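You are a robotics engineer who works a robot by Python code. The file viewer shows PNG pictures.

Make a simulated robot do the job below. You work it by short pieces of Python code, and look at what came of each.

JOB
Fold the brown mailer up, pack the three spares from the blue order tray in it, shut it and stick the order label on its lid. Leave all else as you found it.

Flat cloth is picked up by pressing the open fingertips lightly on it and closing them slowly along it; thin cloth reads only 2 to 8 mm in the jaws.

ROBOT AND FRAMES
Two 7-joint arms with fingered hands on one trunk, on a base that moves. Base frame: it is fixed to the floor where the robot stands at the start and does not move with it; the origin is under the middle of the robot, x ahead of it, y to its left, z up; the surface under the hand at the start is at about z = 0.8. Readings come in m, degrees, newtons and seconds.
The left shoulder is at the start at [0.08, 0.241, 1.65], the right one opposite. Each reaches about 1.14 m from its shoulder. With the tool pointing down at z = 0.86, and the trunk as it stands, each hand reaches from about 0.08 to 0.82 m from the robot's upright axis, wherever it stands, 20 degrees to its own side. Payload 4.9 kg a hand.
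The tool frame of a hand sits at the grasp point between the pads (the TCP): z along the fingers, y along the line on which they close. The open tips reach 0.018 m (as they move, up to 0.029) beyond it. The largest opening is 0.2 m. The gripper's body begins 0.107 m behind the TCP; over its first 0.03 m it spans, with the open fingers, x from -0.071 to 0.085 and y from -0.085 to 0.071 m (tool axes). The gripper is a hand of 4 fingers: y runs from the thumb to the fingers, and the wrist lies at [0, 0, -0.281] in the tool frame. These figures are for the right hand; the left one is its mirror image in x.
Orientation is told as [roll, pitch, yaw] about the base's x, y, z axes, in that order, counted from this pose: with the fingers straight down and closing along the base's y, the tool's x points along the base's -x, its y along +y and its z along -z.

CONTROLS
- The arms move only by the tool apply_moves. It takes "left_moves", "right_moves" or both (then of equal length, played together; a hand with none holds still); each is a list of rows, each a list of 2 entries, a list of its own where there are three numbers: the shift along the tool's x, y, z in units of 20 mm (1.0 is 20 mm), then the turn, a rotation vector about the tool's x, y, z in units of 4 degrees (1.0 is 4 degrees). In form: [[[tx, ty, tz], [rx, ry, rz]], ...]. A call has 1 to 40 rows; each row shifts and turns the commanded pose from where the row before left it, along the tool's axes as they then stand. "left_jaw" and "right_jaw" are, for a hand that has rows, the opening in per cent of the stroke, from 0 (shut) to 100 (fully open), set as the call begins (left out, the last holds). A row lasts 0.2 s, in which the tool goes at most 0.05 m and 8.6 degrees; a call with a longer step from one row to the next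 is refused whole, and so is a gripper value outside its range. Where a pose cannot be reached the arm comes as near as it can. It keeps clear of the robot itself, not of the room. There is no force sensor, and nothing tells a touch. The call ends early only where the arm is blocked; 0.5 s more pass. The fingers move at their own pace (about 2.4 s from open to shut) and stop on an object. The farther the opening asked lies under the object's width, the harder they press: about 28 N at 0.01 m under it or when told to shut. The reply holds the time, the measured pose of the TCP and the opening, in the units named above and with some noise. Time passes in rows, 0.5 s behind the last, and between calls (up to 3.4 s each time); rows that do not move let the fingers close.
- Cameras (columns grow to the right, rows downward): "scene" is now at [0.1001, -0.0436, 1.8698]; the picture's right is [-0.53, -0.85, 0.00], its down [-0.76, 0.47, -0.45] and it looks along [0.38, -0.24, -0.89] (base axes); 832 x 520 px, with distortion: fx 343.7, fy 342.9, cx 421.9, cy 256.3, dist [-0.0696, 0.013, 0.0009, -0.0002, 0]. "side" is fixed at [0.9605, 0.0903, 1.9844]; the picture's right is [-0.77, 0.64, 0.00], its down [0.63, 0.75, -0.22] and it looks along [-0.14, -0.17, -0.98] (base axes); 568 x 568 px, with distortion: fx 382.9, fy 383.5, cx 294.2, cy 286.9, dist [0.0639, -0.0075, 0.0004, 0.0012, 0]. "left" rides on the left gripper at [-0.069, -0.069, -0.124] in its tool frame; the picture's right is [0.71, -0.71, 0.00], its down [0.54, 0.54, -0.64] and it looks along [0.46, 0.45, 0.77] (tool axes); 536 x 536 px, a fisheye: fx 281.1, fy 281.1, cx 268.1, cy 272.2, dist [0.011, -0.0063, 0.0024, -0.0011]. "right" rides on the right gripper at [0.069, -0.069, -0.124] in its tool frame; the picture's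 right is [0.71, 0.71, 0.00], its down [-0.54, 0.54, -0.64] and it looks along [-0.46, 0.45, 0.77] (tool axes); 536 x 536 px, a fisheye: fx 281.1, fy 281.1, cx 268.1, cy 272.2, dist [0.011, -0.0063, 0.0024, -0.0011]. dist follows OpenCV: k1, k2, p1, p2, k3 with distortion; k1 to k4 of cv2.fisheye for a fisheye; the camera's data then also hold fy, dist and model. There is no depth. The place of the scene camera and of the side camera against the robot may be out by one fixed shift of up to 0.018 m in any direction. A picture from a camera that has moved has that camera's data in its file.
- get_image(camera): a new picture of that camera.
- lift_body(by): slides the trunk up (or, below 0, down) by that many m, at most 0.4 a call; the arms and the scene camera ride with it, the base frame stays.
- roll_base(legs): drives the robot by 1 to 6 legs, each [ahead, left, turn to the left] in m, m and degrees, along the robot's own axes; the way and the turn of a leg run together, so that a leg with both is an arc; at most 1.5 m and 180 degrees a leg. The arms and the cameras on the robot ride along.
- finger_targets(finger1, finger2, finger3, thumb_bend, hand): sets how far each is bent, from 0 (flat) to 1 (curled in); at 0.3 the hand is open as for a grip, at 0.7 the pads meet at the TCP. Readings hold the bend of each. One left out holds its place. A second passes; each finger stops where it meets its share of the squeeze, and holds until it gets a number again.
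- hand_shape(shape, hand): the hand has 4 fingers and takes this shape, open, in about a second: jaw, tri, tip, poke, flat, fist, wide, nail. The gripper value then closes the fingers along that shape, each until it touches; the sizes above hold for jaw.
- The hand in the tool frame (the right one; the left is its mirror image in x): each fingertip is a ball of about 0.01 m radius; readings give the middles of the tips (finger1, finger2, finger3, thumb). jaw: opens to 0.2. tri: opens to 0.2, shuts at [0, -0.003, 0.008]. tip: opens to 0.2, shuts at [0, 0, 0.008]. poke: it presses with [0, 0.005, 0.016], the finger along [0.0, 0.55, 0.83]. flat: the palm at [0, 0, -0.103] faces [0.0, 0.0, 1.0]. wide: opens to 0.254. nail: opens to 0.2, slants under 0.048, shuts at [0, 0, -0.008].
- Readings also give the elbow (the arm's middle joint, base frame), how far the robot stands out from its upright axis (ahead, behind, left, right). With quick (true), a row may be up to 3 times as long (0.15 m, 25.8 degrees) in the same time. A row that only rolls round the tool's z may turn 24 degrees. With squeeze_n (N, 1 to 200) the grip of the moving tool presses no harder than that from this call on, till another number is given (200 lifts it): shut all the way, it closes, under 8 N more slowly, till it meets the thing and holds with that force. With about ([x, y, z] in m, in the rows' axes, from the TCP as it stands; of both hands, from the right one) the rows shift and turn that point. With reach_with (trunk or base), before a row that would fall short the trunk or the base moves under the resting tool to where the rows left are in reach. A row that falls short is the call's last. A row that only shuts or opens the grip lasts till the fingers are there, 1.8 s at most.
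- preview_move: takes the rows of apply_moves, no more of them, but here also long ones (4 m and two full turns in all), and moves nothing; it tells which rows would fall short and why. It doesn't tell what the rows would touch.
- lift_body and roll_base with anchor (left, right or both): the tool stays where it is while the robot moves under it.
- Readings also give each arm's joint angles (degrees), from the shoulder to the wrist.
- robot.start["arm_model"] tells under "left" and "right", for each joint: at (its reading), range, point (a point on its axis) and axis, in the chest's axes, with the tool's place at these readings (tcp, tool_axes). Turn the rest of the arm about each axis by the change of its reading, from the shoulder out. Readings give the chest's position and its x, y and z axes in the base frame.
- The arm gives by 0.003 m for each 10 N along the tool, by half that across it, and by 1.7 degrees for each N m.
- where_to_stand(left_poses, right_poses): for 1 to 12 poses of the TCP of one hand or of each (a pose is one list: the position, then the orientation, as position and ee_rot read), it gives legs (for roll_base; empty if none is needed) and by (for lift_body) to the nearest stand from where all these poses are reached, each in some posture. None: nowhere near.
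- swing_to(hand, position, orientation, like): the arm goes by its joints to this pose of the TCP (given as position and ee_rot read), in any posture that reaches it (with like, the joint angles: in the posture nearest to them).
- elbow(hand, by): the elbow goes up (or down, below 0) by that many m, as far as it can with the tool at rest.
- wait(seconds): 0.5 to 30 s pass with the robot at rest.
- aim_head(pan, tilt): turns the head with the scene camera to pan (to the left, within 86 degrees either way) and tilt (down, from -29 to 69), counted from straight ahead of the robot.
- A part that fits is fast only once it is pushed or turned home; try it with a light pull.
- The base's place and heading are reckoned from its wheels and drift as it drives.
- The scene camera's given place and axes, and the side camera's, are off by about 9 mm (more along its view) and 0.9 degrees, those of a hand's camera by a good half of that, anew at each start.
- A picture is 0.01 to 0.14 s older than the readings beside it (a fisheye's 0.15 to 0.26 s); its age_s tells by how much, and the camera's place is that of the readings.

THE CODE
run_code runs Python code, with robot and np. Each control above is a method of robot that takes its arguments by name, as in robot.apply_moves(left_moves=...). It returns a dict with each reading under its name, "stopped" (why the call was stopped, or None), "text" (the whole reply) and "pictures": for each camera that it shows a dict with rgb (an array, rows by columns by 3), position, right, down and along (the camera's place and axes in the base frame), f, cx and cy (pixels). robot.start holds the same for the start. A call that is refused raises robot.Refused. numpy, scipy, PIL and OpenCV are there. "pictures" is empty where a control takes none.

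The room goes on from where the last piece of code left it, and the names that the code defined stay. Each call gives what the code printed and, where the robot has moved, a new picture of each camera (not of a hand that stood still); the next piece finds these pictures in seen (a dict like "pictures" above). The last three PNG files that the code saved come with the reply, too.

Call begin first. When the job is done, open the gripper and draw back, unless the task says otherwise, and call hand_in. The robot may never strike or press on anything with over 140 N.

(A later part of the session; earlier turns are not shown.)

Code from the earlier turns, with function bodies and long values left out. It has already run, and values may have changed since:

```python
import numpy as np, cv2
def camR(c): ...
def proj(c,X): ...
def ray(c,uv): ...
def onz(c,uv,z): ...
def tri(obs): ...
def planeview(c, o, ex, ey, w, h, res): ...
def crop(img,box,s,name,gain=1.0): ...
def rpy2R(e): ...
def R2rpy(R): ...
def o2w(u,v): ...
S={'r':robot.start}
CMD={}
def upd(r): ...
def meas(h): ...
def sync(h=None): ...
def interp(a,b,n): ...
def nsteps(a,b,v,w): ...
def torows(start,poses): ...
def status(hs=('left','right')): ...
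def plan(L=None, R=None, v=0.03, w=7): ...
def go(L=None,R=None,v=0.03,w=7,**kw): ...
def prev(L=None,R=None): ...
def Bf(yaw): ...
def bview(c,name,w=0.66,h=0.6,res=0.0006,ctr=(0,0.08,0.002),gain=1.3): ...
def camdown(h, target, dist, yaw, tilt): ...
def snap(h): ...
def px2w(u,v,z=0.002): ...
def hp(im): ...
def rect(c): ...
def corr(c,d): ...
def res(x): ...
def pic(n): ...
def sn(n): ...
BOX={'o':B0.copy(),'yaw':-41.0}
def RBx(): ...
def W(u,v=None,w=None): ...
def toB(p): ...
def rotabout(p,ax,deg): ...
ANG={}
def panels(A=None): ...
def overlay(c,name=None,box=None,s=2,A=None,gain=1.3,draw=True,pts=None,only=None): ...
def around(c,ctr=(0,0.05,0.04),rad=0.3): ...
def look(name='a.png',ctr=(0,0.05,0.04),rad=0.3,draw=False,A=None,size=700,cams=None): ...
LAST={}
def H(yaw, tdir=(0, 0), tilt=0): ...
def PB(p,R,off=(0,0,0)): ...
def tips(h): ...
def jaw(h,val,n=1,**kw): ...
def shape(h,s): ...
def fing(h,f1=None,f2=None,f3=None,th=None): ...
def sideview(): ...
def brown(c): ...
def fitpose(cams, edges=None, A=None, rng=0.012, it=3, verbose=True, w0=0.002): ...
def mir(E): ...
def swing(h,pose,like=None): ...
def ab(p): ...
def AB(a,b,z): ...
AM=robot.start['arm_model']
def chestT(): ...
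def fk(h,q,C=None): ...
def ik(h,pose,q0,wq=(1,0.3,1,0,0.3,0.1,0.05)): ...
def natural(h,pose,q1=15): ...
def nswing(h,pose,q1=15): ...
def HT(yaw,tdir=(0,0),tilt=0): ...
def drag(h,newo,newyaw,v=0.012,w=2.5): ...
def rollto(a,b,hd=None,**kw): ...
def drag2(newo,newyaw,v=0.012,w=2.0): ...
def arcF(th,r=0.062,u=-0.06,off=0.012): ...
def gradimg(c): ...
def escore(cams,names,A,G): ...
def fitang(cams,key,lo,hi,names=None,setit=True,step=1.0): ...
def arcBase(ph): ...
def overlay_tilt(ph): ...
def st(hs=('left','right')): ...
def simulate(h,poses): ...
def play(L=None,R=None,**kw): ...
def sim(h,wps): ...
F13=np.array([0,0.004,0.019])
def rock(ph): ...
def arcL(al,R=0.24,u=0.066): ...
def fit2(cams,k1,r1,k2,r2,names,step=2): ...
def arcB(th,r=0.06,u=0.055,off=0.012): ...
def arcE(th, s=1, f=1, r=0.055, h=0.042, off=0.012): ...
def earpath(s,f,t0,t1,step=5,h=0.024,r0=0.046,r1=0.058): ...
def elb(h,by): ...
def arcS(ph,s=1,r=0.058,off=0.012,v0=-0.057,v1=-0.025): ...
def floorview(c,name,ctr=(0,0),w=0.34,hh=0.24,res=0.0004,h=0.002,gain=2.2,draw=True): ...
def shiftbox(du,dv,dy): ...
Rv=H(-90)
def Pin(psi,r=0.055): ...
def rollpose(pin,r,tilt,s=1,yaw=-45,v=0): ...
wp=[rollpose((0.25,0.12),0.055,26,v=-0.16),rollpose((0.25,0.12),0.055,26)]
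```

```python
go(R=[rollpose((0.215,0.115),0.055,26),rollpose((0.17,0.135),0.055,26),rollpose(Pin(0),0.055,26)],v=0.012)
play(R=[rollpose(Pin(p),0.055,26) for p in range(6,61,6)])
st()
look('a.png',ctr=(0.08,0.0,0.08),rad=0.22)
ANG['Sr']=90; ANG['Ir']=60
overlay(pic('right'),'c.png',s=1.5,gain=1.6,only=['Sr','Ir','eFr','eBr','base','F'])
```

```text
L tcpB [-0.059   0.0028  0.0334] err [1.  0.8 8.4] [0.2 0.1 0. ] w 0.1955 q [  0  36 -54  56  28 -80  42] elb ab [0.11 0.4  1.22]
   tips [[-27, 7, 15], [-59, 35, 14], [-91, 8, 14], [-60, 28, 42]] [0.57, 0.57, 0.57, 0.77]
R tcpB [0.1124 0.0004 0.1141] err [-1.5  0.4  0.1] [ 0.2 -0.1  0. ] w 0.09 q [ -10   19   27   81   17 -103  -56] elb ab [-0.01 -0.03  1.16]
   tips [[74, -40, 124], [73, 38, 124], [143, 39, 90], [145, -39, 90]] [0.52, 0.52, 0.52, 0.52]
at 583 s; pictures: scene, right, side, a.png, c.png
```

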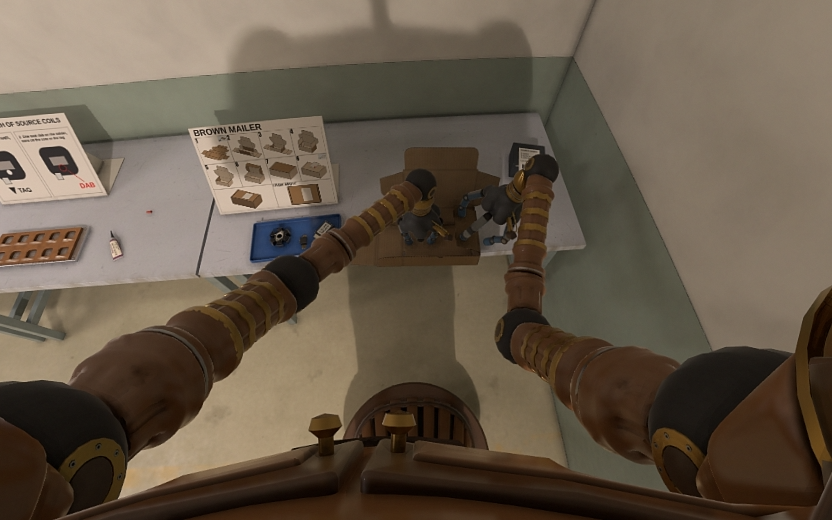

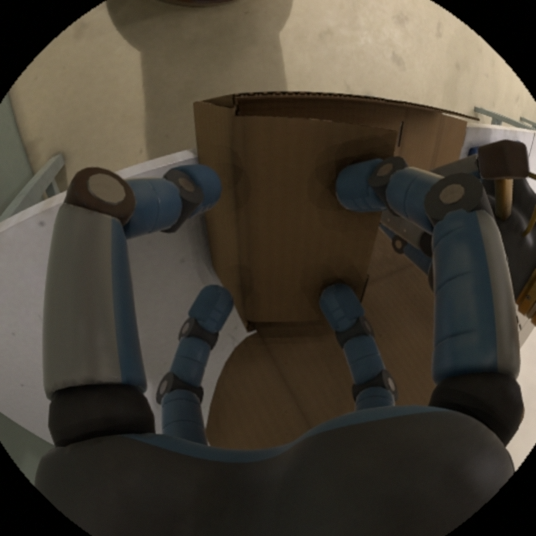

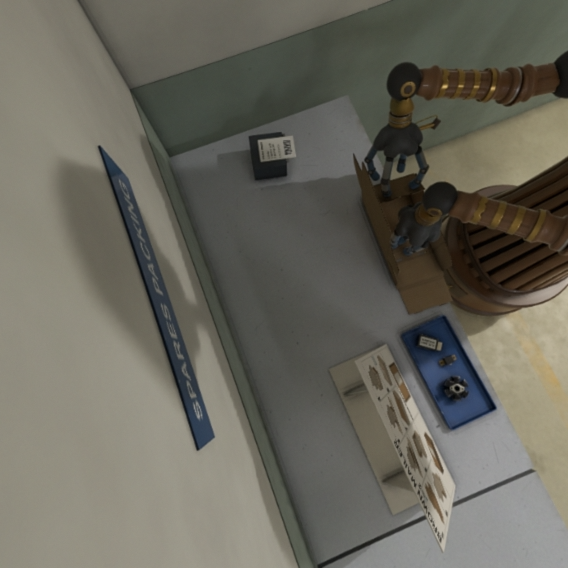

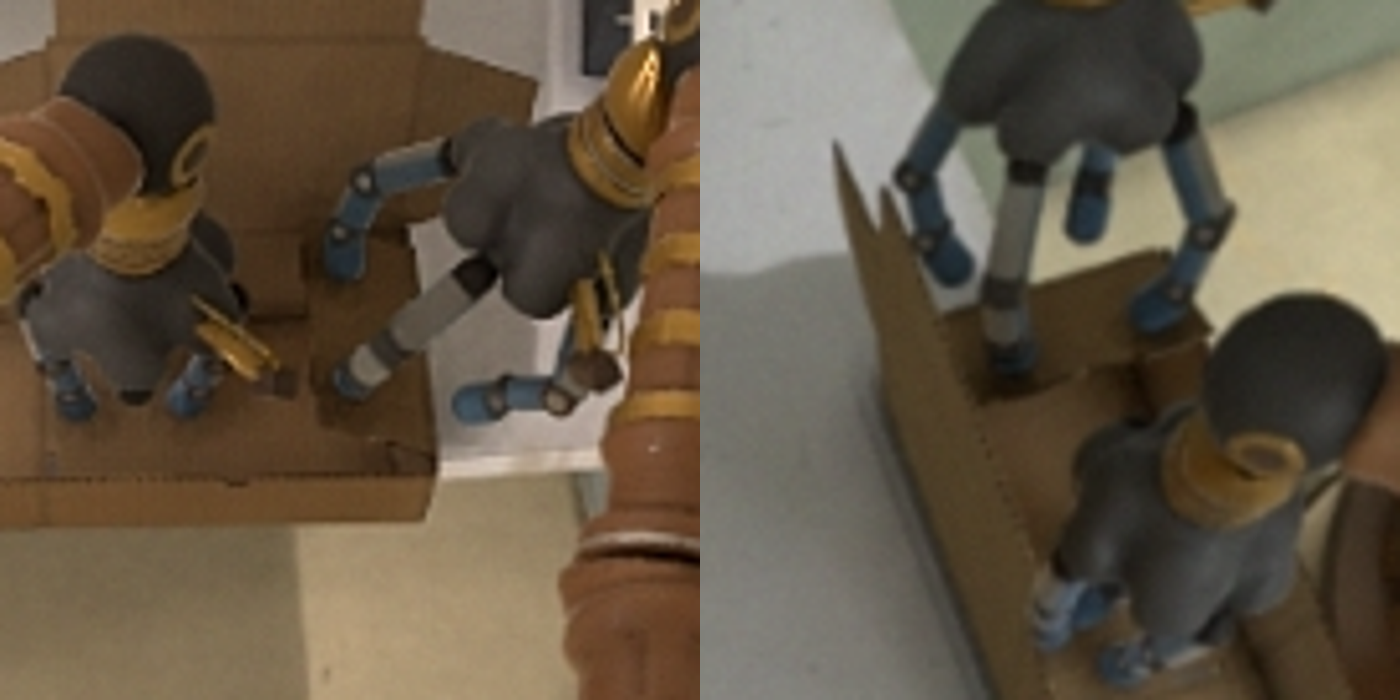

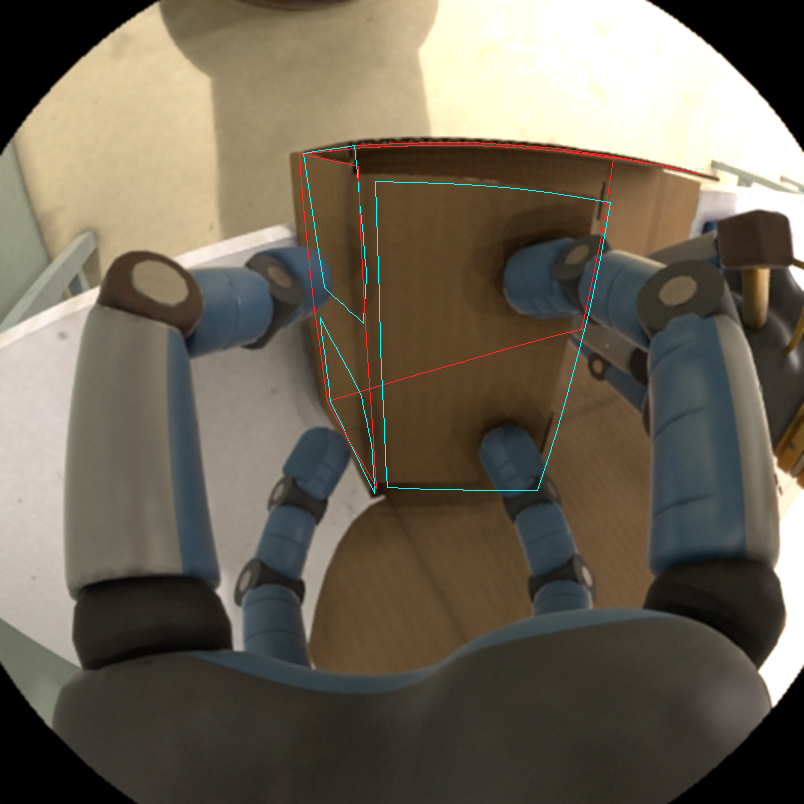

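```python
play(R=[rollpose(Pin(p,0.055-0.004*min(1,(p-60)/30)),0.055,26) for p in range(66,109,6)])
st(['right'])
def rollstep(h,psi,tilt,s=1,yaw=-45,uo=0.1345,rr=0.052,n=2):
    pin=Pin(psi,rr); r=(uo-pin[0])/np.cos(np.radians(tilt))/1.4142; j=float(np.clip((r-0.01)*1000,0,100))
    po=rollpose(pin,r,tilt,s,yaw); ps=interp(CMD[h],po,n)
    if h=='right': play(R=ps,right_jaw=j)
    else: play(L=ps,left_jaw=j)
    print(psi,'jaw',round(j,1),np.round(tips(h)*1000).astype(int).tolist(),S['r'][h+'_bend'])
rollstep('right',120,20); rollstep('right',130,15)
st()
look('a.png',ctr=(0.08,0.0,0.08),rad=0.22)
ANG['Ir']=130
overlay(pic('right'),'c.png',s=1.5,gain=2,only=['Sr','Ir','base','F'])
```

```text
R tcpB [ 0.1023 -0.0015  0.0732] err [-1.  -1.5  1.4] [0.1 0.  0.1] w 0.09 q [-10  18  26  75  17 -98 -57] elb ab [-0.02 -0.03  1.15]
   tips [[63, -42, 82], [63, 38, 82], [134, 37, 49], [135, -41, 49]] [0.52, 0.52, 0.52, 0.52]
120 jaw 41.6 [[68, -32, 72], [67, 35, 73], [134, 37, 49], [134, -34, 48]] [0.55, 0.55, 0.54, 0.53]
130 jaw 37.6 [[68, -32, 65], [68, 34, 66], [136, 34, 48], [136, -34, 47]] [0.55, 0.55, 0.55, 0.53]
L tcpB [-0.0591  0.0024  0.0328] err [0.9 0.4 7.8] [ 0.3 -0.2  0. ] w 0.0 q [  0  36 -54  57  28 -80  41] elb ab [0.1  0.4  1.22]
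   tips [[-27, 8, 15], [-59, 35, 13], [-90, 7, 14], [-59, 28, 42]] [0.57, 0.57, 0.58, 0.75]
R tcpB [0.1035 0.0011 0.0634] err [-0.6  1.1  2.6] [ 0.3  0.4 -0.1] w 0.0837 q [-12  17  23  77   9 -95 -52] elb ab [-0.02 -0.03  1.15]
   tips [[68, -32, 65], [68, 34, 66], [136, 34, 48], [136, -34, 47]] [0.55, 0.55, 0.55, 0.53]
at 587 s; pictures: scene, right, left, side, a.png, c.png
```

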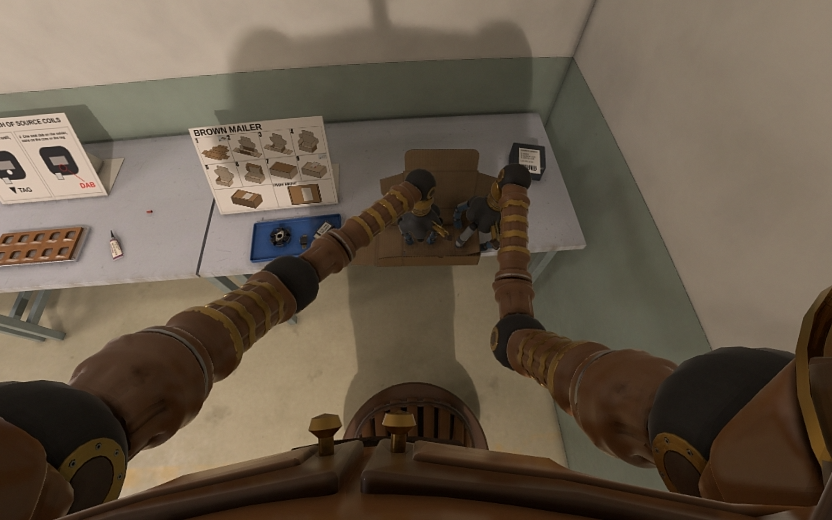

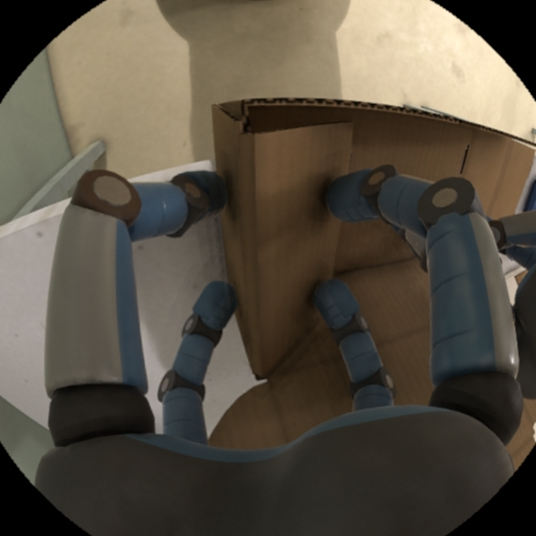

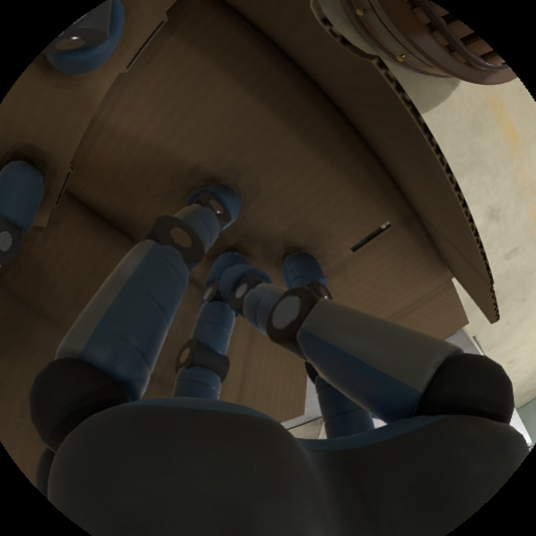

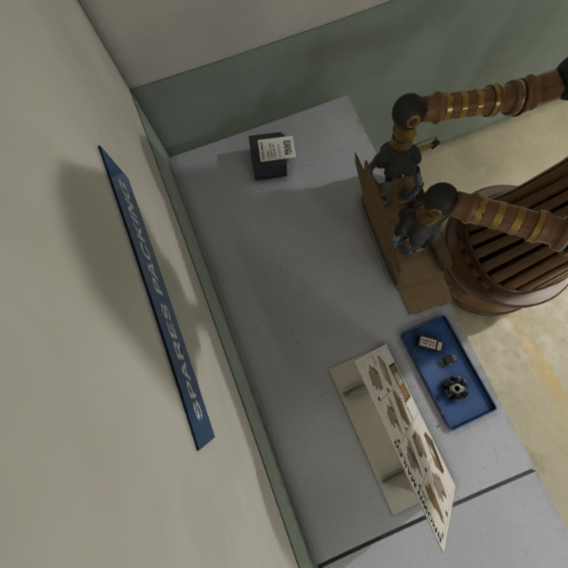

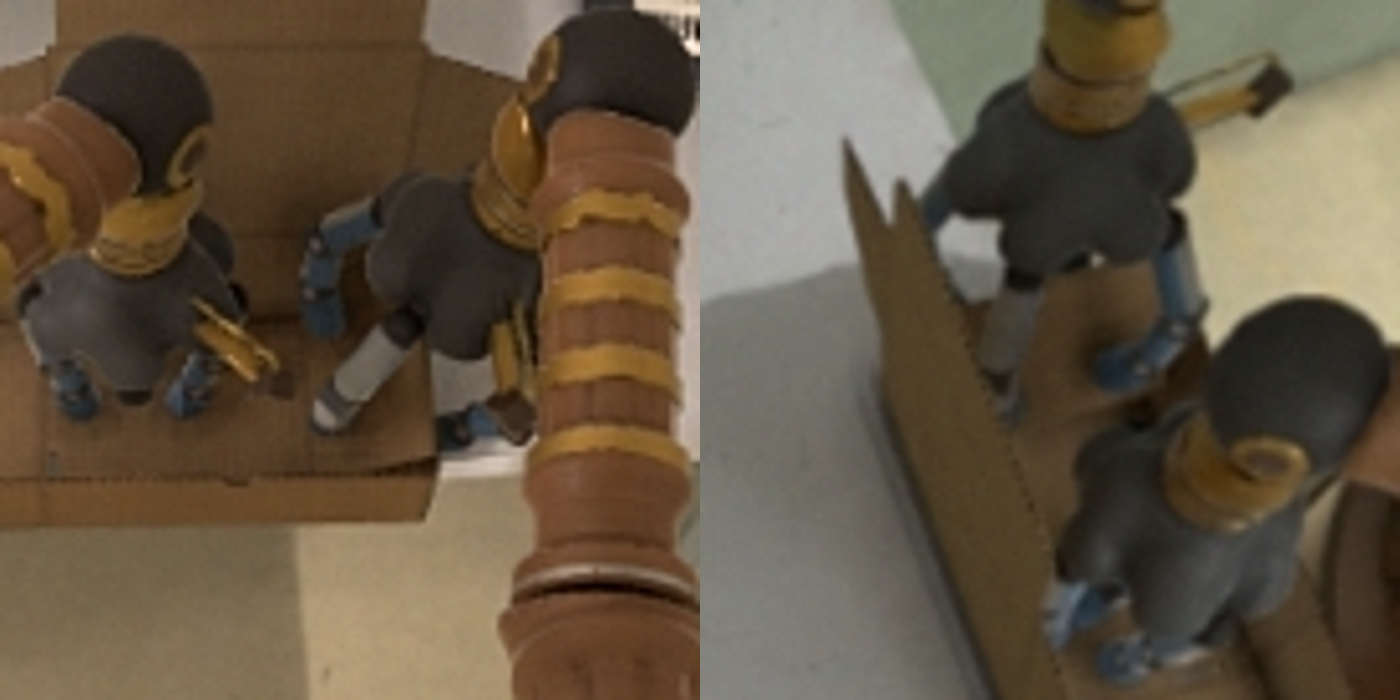

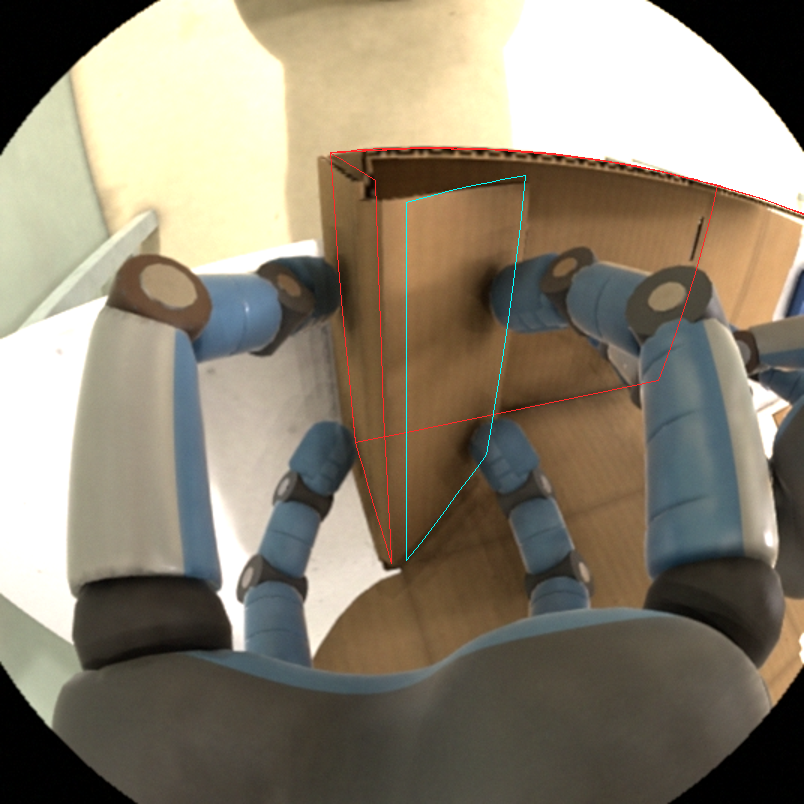

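```python
for p,t in ((140,11),(150,7),(160,4),(168,2)): rollstep('right',p,t,uo=0.1355,rr=0.054,n=3)
st()
look('a.png',ctr=(0.08,0.0,0.08),rad=0.22)
ANG['Ir']=168
overlay(pic('right'),'c.png',s=1.5,gain=2,draw=False)
overlay(pic('left'),'b.png',box=(0,0,268,268),s=3,gain=3,draw=False)
```

```text
140 jaw 35.0 [[64, -32, 61], [65, 32, 60], [134, 33, 46], [135, -34, 45]] [0.54, 0.55, 0.55, 0.53]
150 jaw 29.8 [[63, -32, 57], [64, 32, 59], [135, 33, 48], [137, -34, 46]] [0.54, 0.55, 0.56, 0.53]
STOPPED None
L tcpB [-0.0588  0.0031  0.0323] err [1.2 1.1 7.3] [ 0.5 -0.1 -0.2] w 0.0 q [  0  36 -54  56  29 -80  41] elb ab [0.11 0.4  1.22]
   tips [[-28, 8, 13], [-59, 37, 13], [-89, 7, 13], [-59, 30, 41]] [0.57, 0.57, 0.58, 0.75]
R tcpB [0.1044 0.0018 0.0582] err [-7.6  1.8 12.5] [0.5 2.2 0.4] w 0.085 q [-14  17  20  78   1 -94 -48] elb ab [-0.02 -0.02  1.15]
   tips [[65, -32, 56], [64, 33, 58], [136, 35, 49], [139, -33, 47]] [0.53, 0.55, 0.56, 0.53]
Traceback (most recent call last):
  File "code86", line 1, in <module>
    for p,t in ((140,11),(150,7),(160,4),(168,2)): rollstep('right',p,t,uo=0.1355,rr=0.054,n=3)
                                                   ~~~~~~~~^^^^^^^^^^^^^^^^^^^^^^^^^^^^^^^^^^^^
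  File "code85", line 6, in rollstep
    if h=='right': play(R=ps,right_jaw=j)
                   ~~~~^^^^^^^^^^^^^^^^^^
RuntimeError: stopped
at 591 s; pictures: scene, right, side
```

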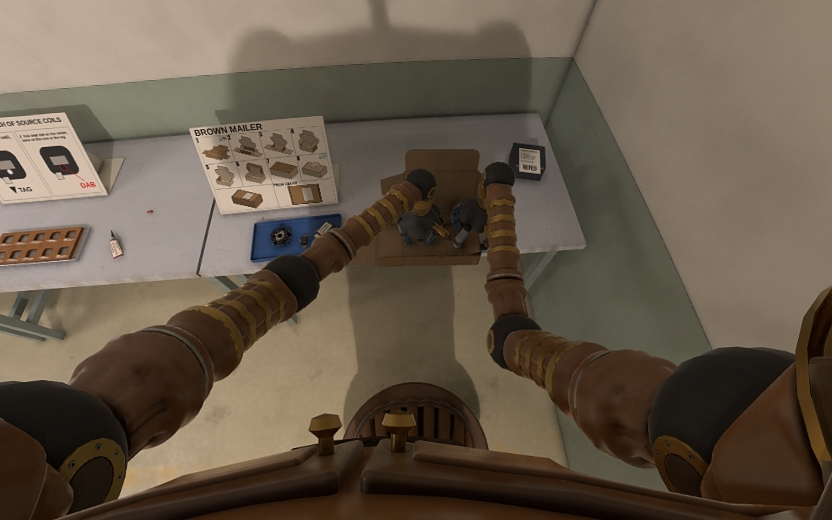

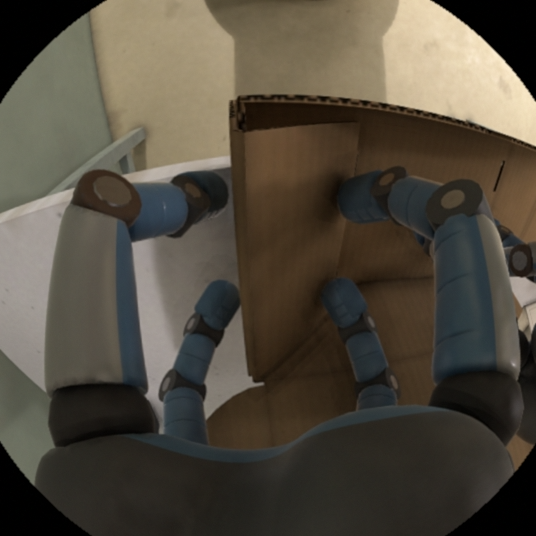

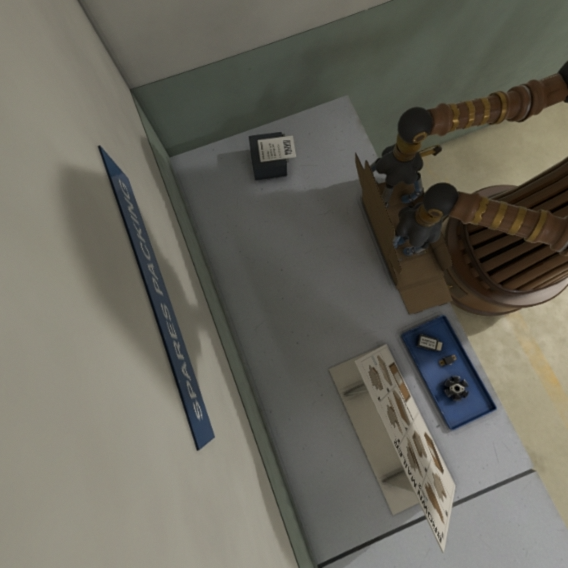

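```python
cl0=pic('left'); cr0=pic('right'); cs0=pic('scene')
pin=Pin(160,0.054); r_=(0.1355-pin[0])/np.cos(np.radians(4))/1.4142
CMD['right']=rollpose(pin,r_,4)
rollstep('right',128,12,uo=0.137,rr=0.054,n=3)
st()
overlay(cr0,'c.png',box=(150,60,450,420),s=3,gain=2.5,draw=False)
overlay(cl0,'b.png',box=(0,0,268,300),s=3,gain=3.5,draw=False)
look('a.png',ctr=(0.08,0.0,0.08),rad=0.18)
```

```text
128 jaw 40.6 [[69, -33, 62], [69, 30, 61], [134, 32, 48], [134, -34, 48]] [0.56, 0.56, 0.55, 0.54]
L tcpB [-0.0583  0.0037  0.0335] err [1.7 1.7 8.5] [0.3 0.1 0.1] w 0.0 q [  0  36 -54  57  28 -80  42] elb ab [0.11 0.4  1.22]
   tips [[-29, 8, 14], [-59, 37, 15], [-91, 6, 15], [-59, 30, 42]] [0.57, 0.57, 0.57, 0.76]
R tcpB [ 0.1022 -0.0011  0.062 ] err [-1.5 -1.1 -0.6] [-0.2 -0.   0.3] w 0.0808 q [-13  17  21  78   6 -95 -50] elb ab [-0.02 -0.02  1.15]
   tips [[69, -33, 62], [69, 30, 61], [134, 32, 48], [134, -34, 48]] [0.56, 0.56, 0.55, 0.54]
at 596 s; pictures: scene, right, side, c.png, b.png, a.png
```

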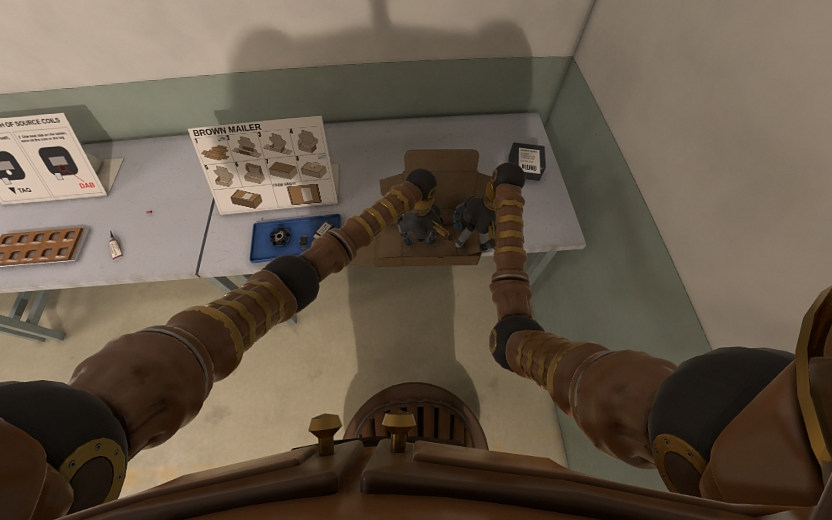

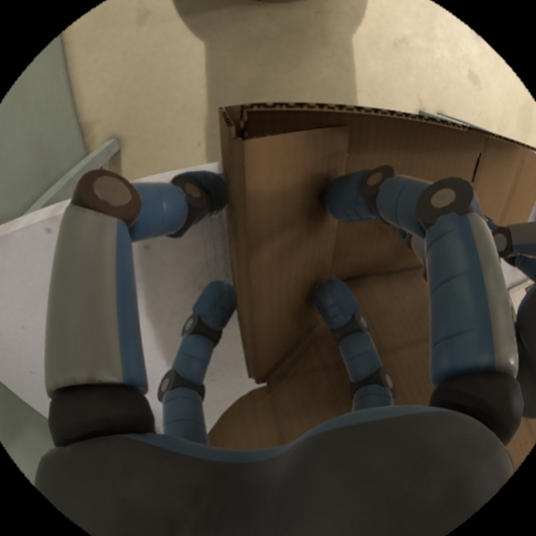

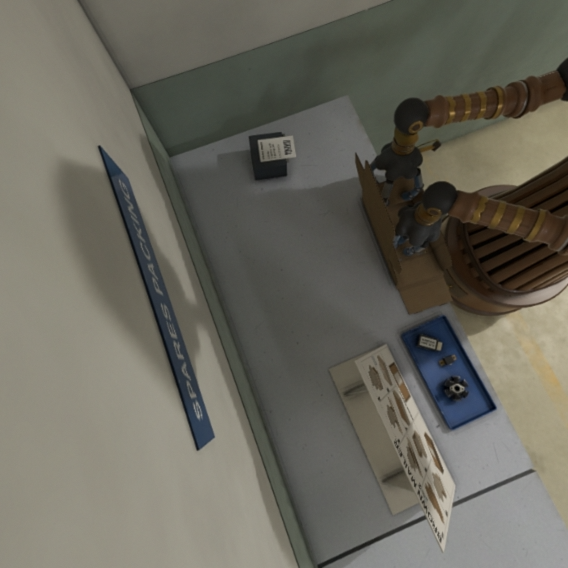

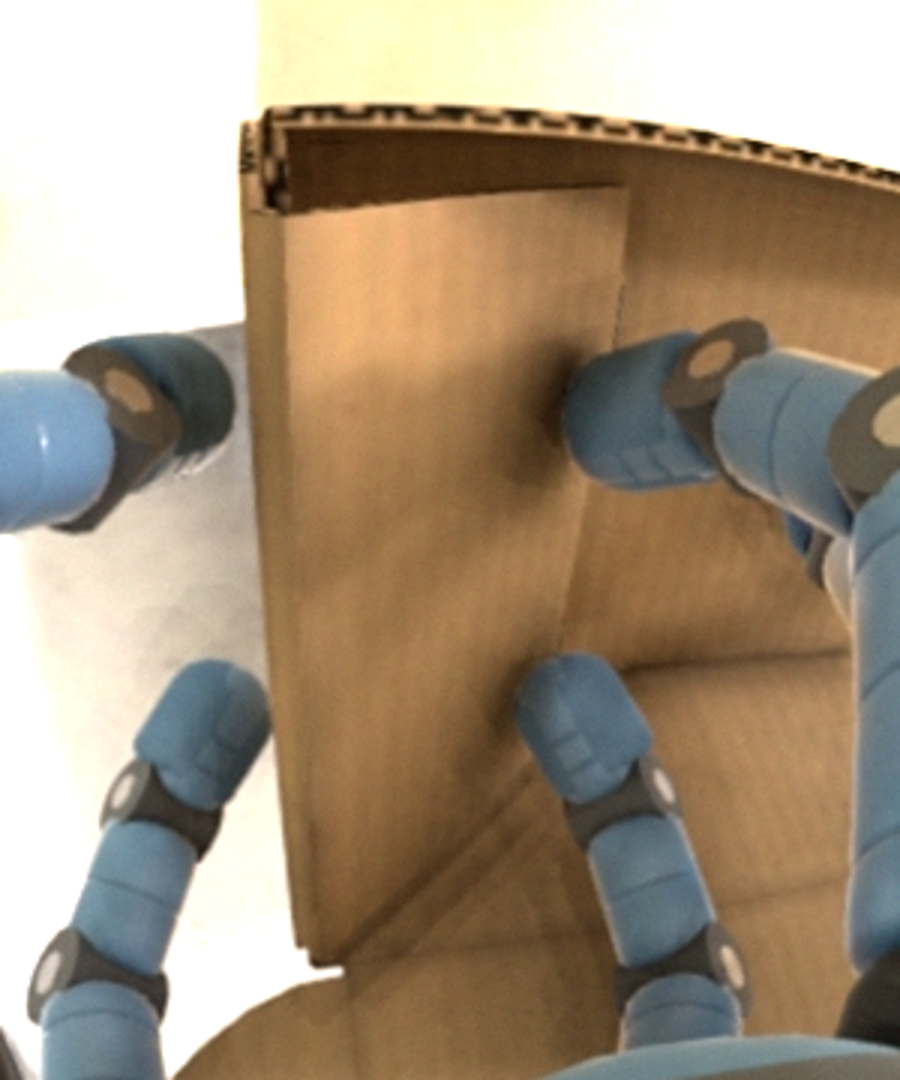

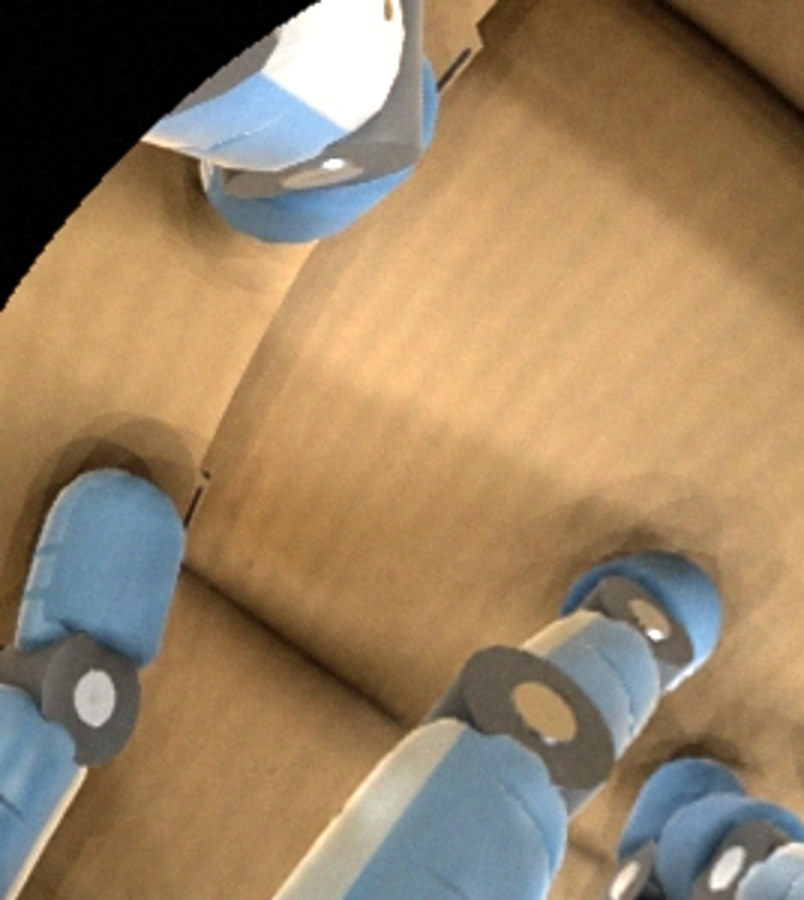

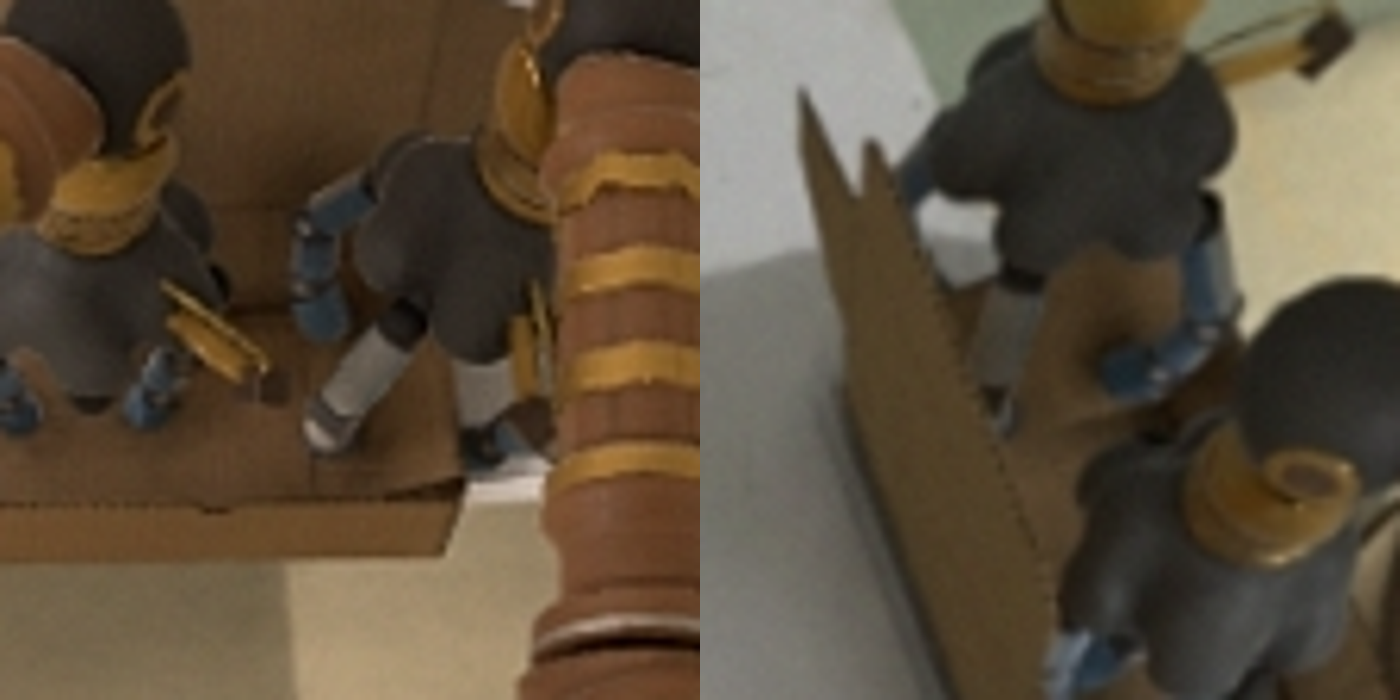

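```python
rollstep('right',115,20,uo=0.145,rr=0.054,n=3)
r_=0.064
play(R=[rollpose(Pin(p,0.054),r_,24) for p in (105,95,85,75,65,55)],right_jaw=54)
st()
cl=pic('left'); cr=pic('right')
overlay(cr,'c.png',box=(150,60,450,420),s=3,gain=2.5,draw=False)
overlay(cl,'b.png',box=(0,0,268,300),s=3,gain=3.5,draw=False)
look('a.png',ctr=(0.08,0.0,0.08),rad=0.18)
```

```text
115 jaw 51.7 [[62, -46, 74], [61, 41, 73], [143, 42, 44], [143, -45, 44]] [0.49, 0.49, 0.49, 0.49]
L tcpB [-0.0589  0.0021  0.032 ] err [1.1 0.1 7. ] [0.6 0.5 0.2] w 0.0 q [  0  36 -54  57  28 -80  42] elb ab [0.1  0.4  1.22]
   tips [[-33, 7, 14], [-60, 35, 13], [-91, 7, 14], [-59, 28, 41]] [0.59, 0.57, 0.57, 0.76]
R tcpB [ 0.1216 -0.0011  0.1136] err [-2.7 -1.1 -2.1] [-0.2 -0.6  0.3] w 0.1078 q [  -8   18   25   82   16 -104  -56] elb ab [-0.01 -0.04  1.15]
   tips [[77, -47, 124], [78, 43, 123], [159, 44, 87], [160, -47, 88]] [0.48, 0.49, 0.48, 0.48]
at 600 s; pictures: scene, right, side, c.png, b.png, a.png
```

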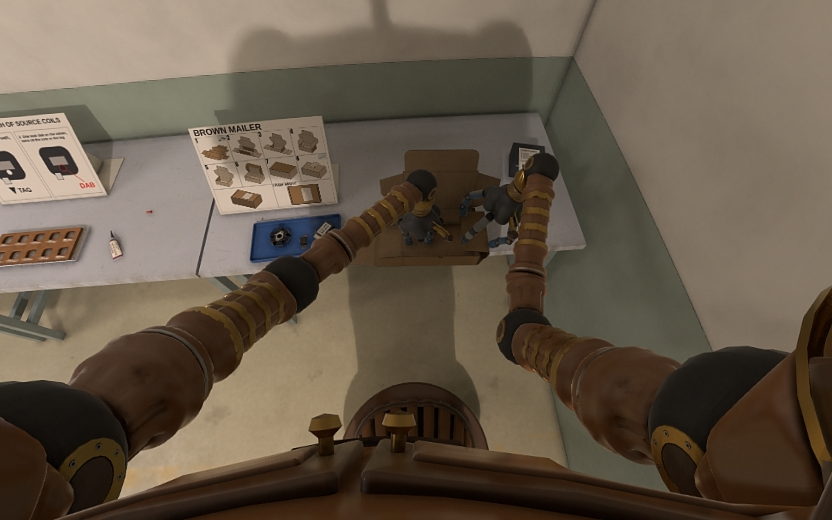

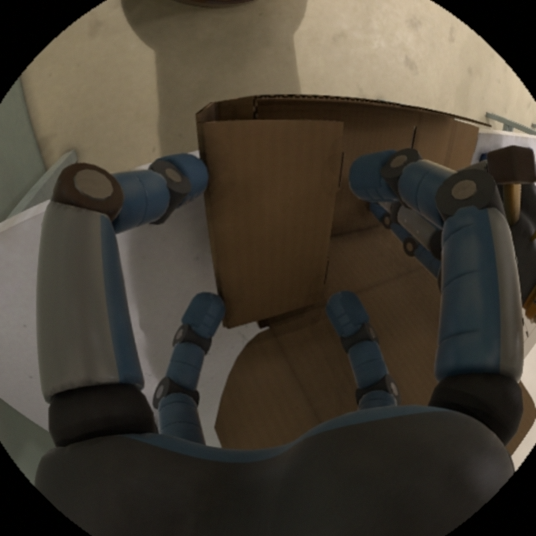

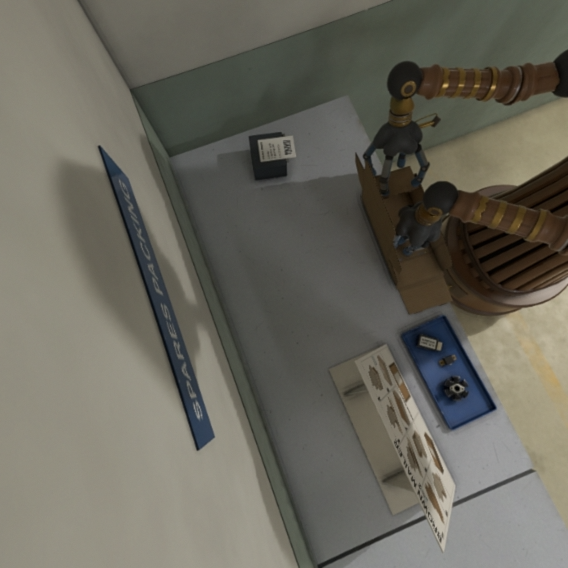

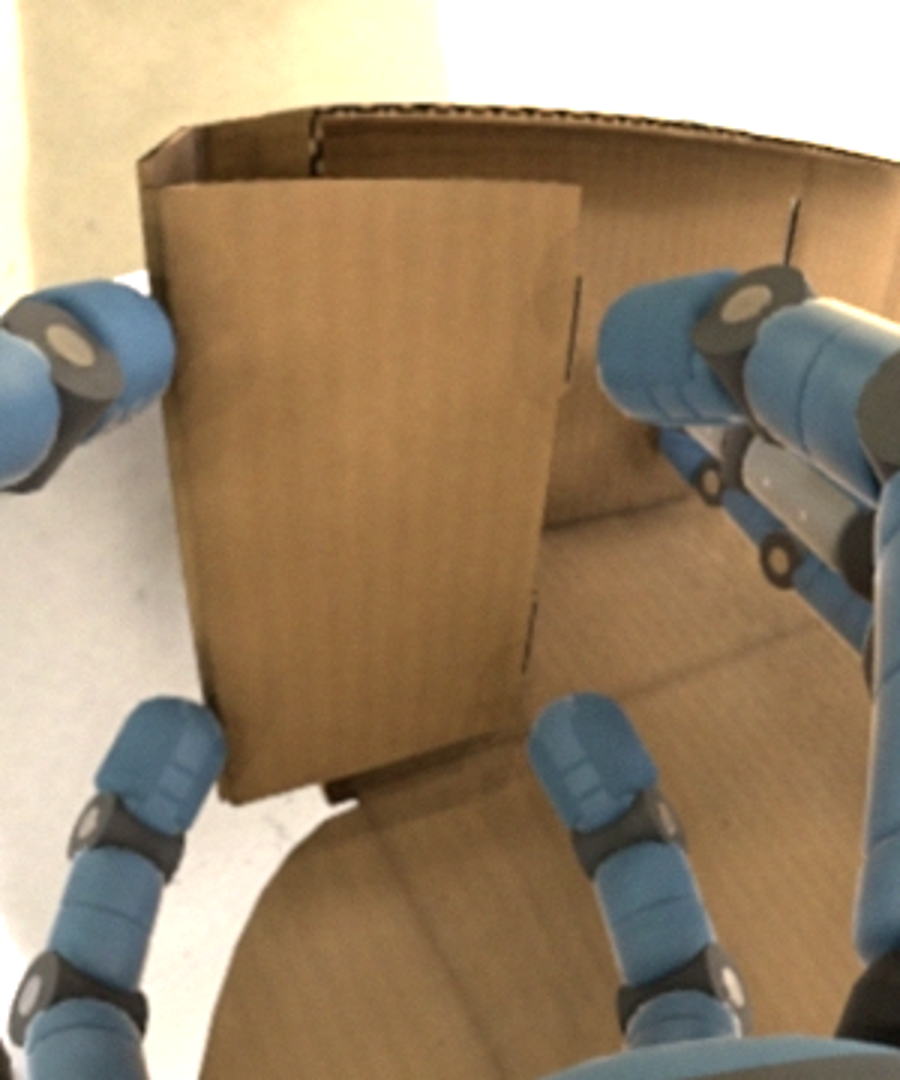

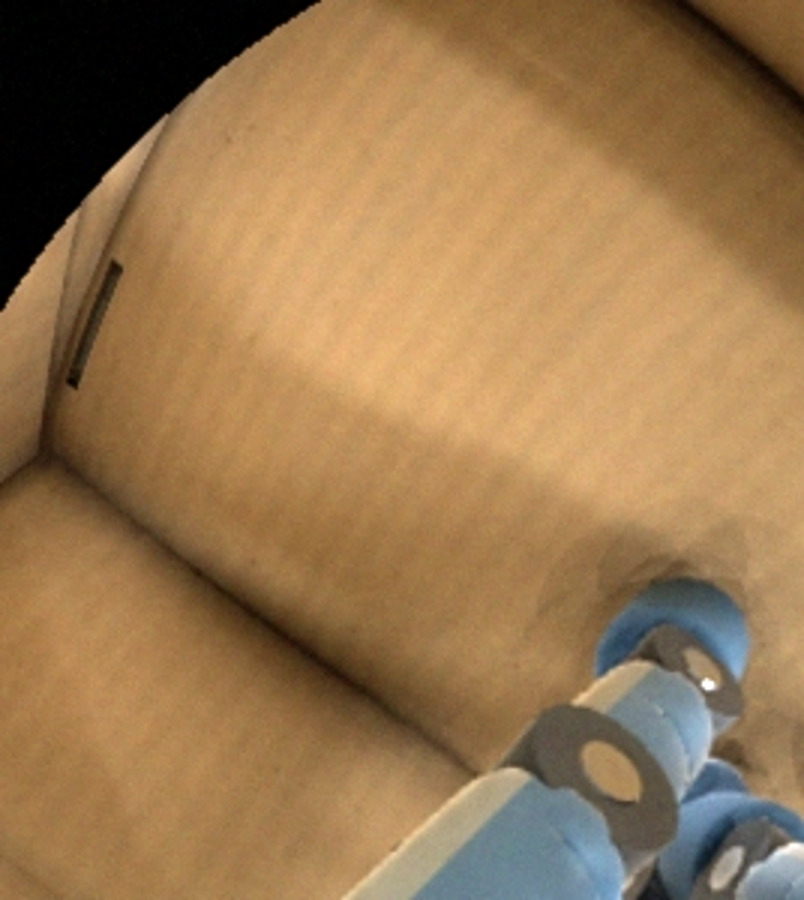

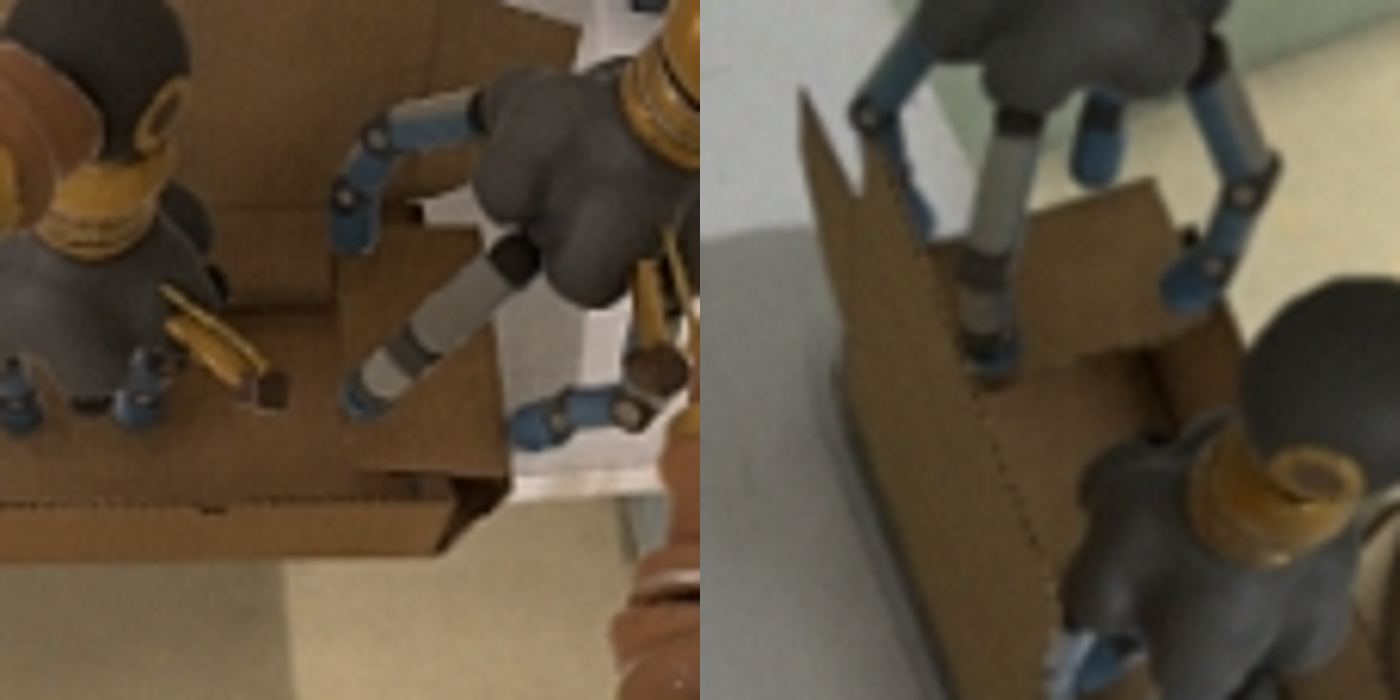

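```python
go(R=[rollpose((0.125,0.13),r_,24),rollpose((0.16,0.16),r_,20)],v=0.012)
cr=pic('right'); cl=pic('left')
look('a.png',ctr=(0.08,0.0,0.08),rad=0.18); cams=[LAST['scene'],LAST['side']]
fitang(cams,'B',70,95,['L','T','Dr','Dl'])
fitang([cl,cr,cams[0]],'F',75,95,['F'])
fitang([cl],'eBr',70,120,['eBr'])
G=[gradimg(c) for c in [cr]+cams]
best=sorted([(escore([cr]+cams,['Sr','Ir'],{'Sr':a,'Ir':b},G),a,b) for a in range(50,76,2) for b in range(85,130,2)])[-4:]; print(best)
ANG['Sr'],ANG['Ir']=best[-1][1:]
overlay(cr,'c.png',box=(150,60,520,420),s=2.5,gain=2,only=['Sr','Ir','eFr','eBr','F','B'])
overlay(cl,'b.png',box=(0,0,268,300),s=3,gain=3.5,only=['eFr','eBr','F','B','slotr1','slotr-1'])
```

```text
B [(71.0, 331.9), (79.0, 308.9), (94.0, 113.7)] med 169.6
F [(85.0, 286.2)] med 155.4
eBr [(95.0, 18.0), (105.0, 10.5), (119.0, 2.8)] med 3.5
[(np.float64(310.2039598723068), 62, 111), (np.float64(312.2055149260944), 62, 113), (np.float64(313.2684240180443), 64, 111), (np.float64(322.3076562147816), 64, 109)]
at 602 s; pictures: scene, right, side, a.png, c.png, b.png
```

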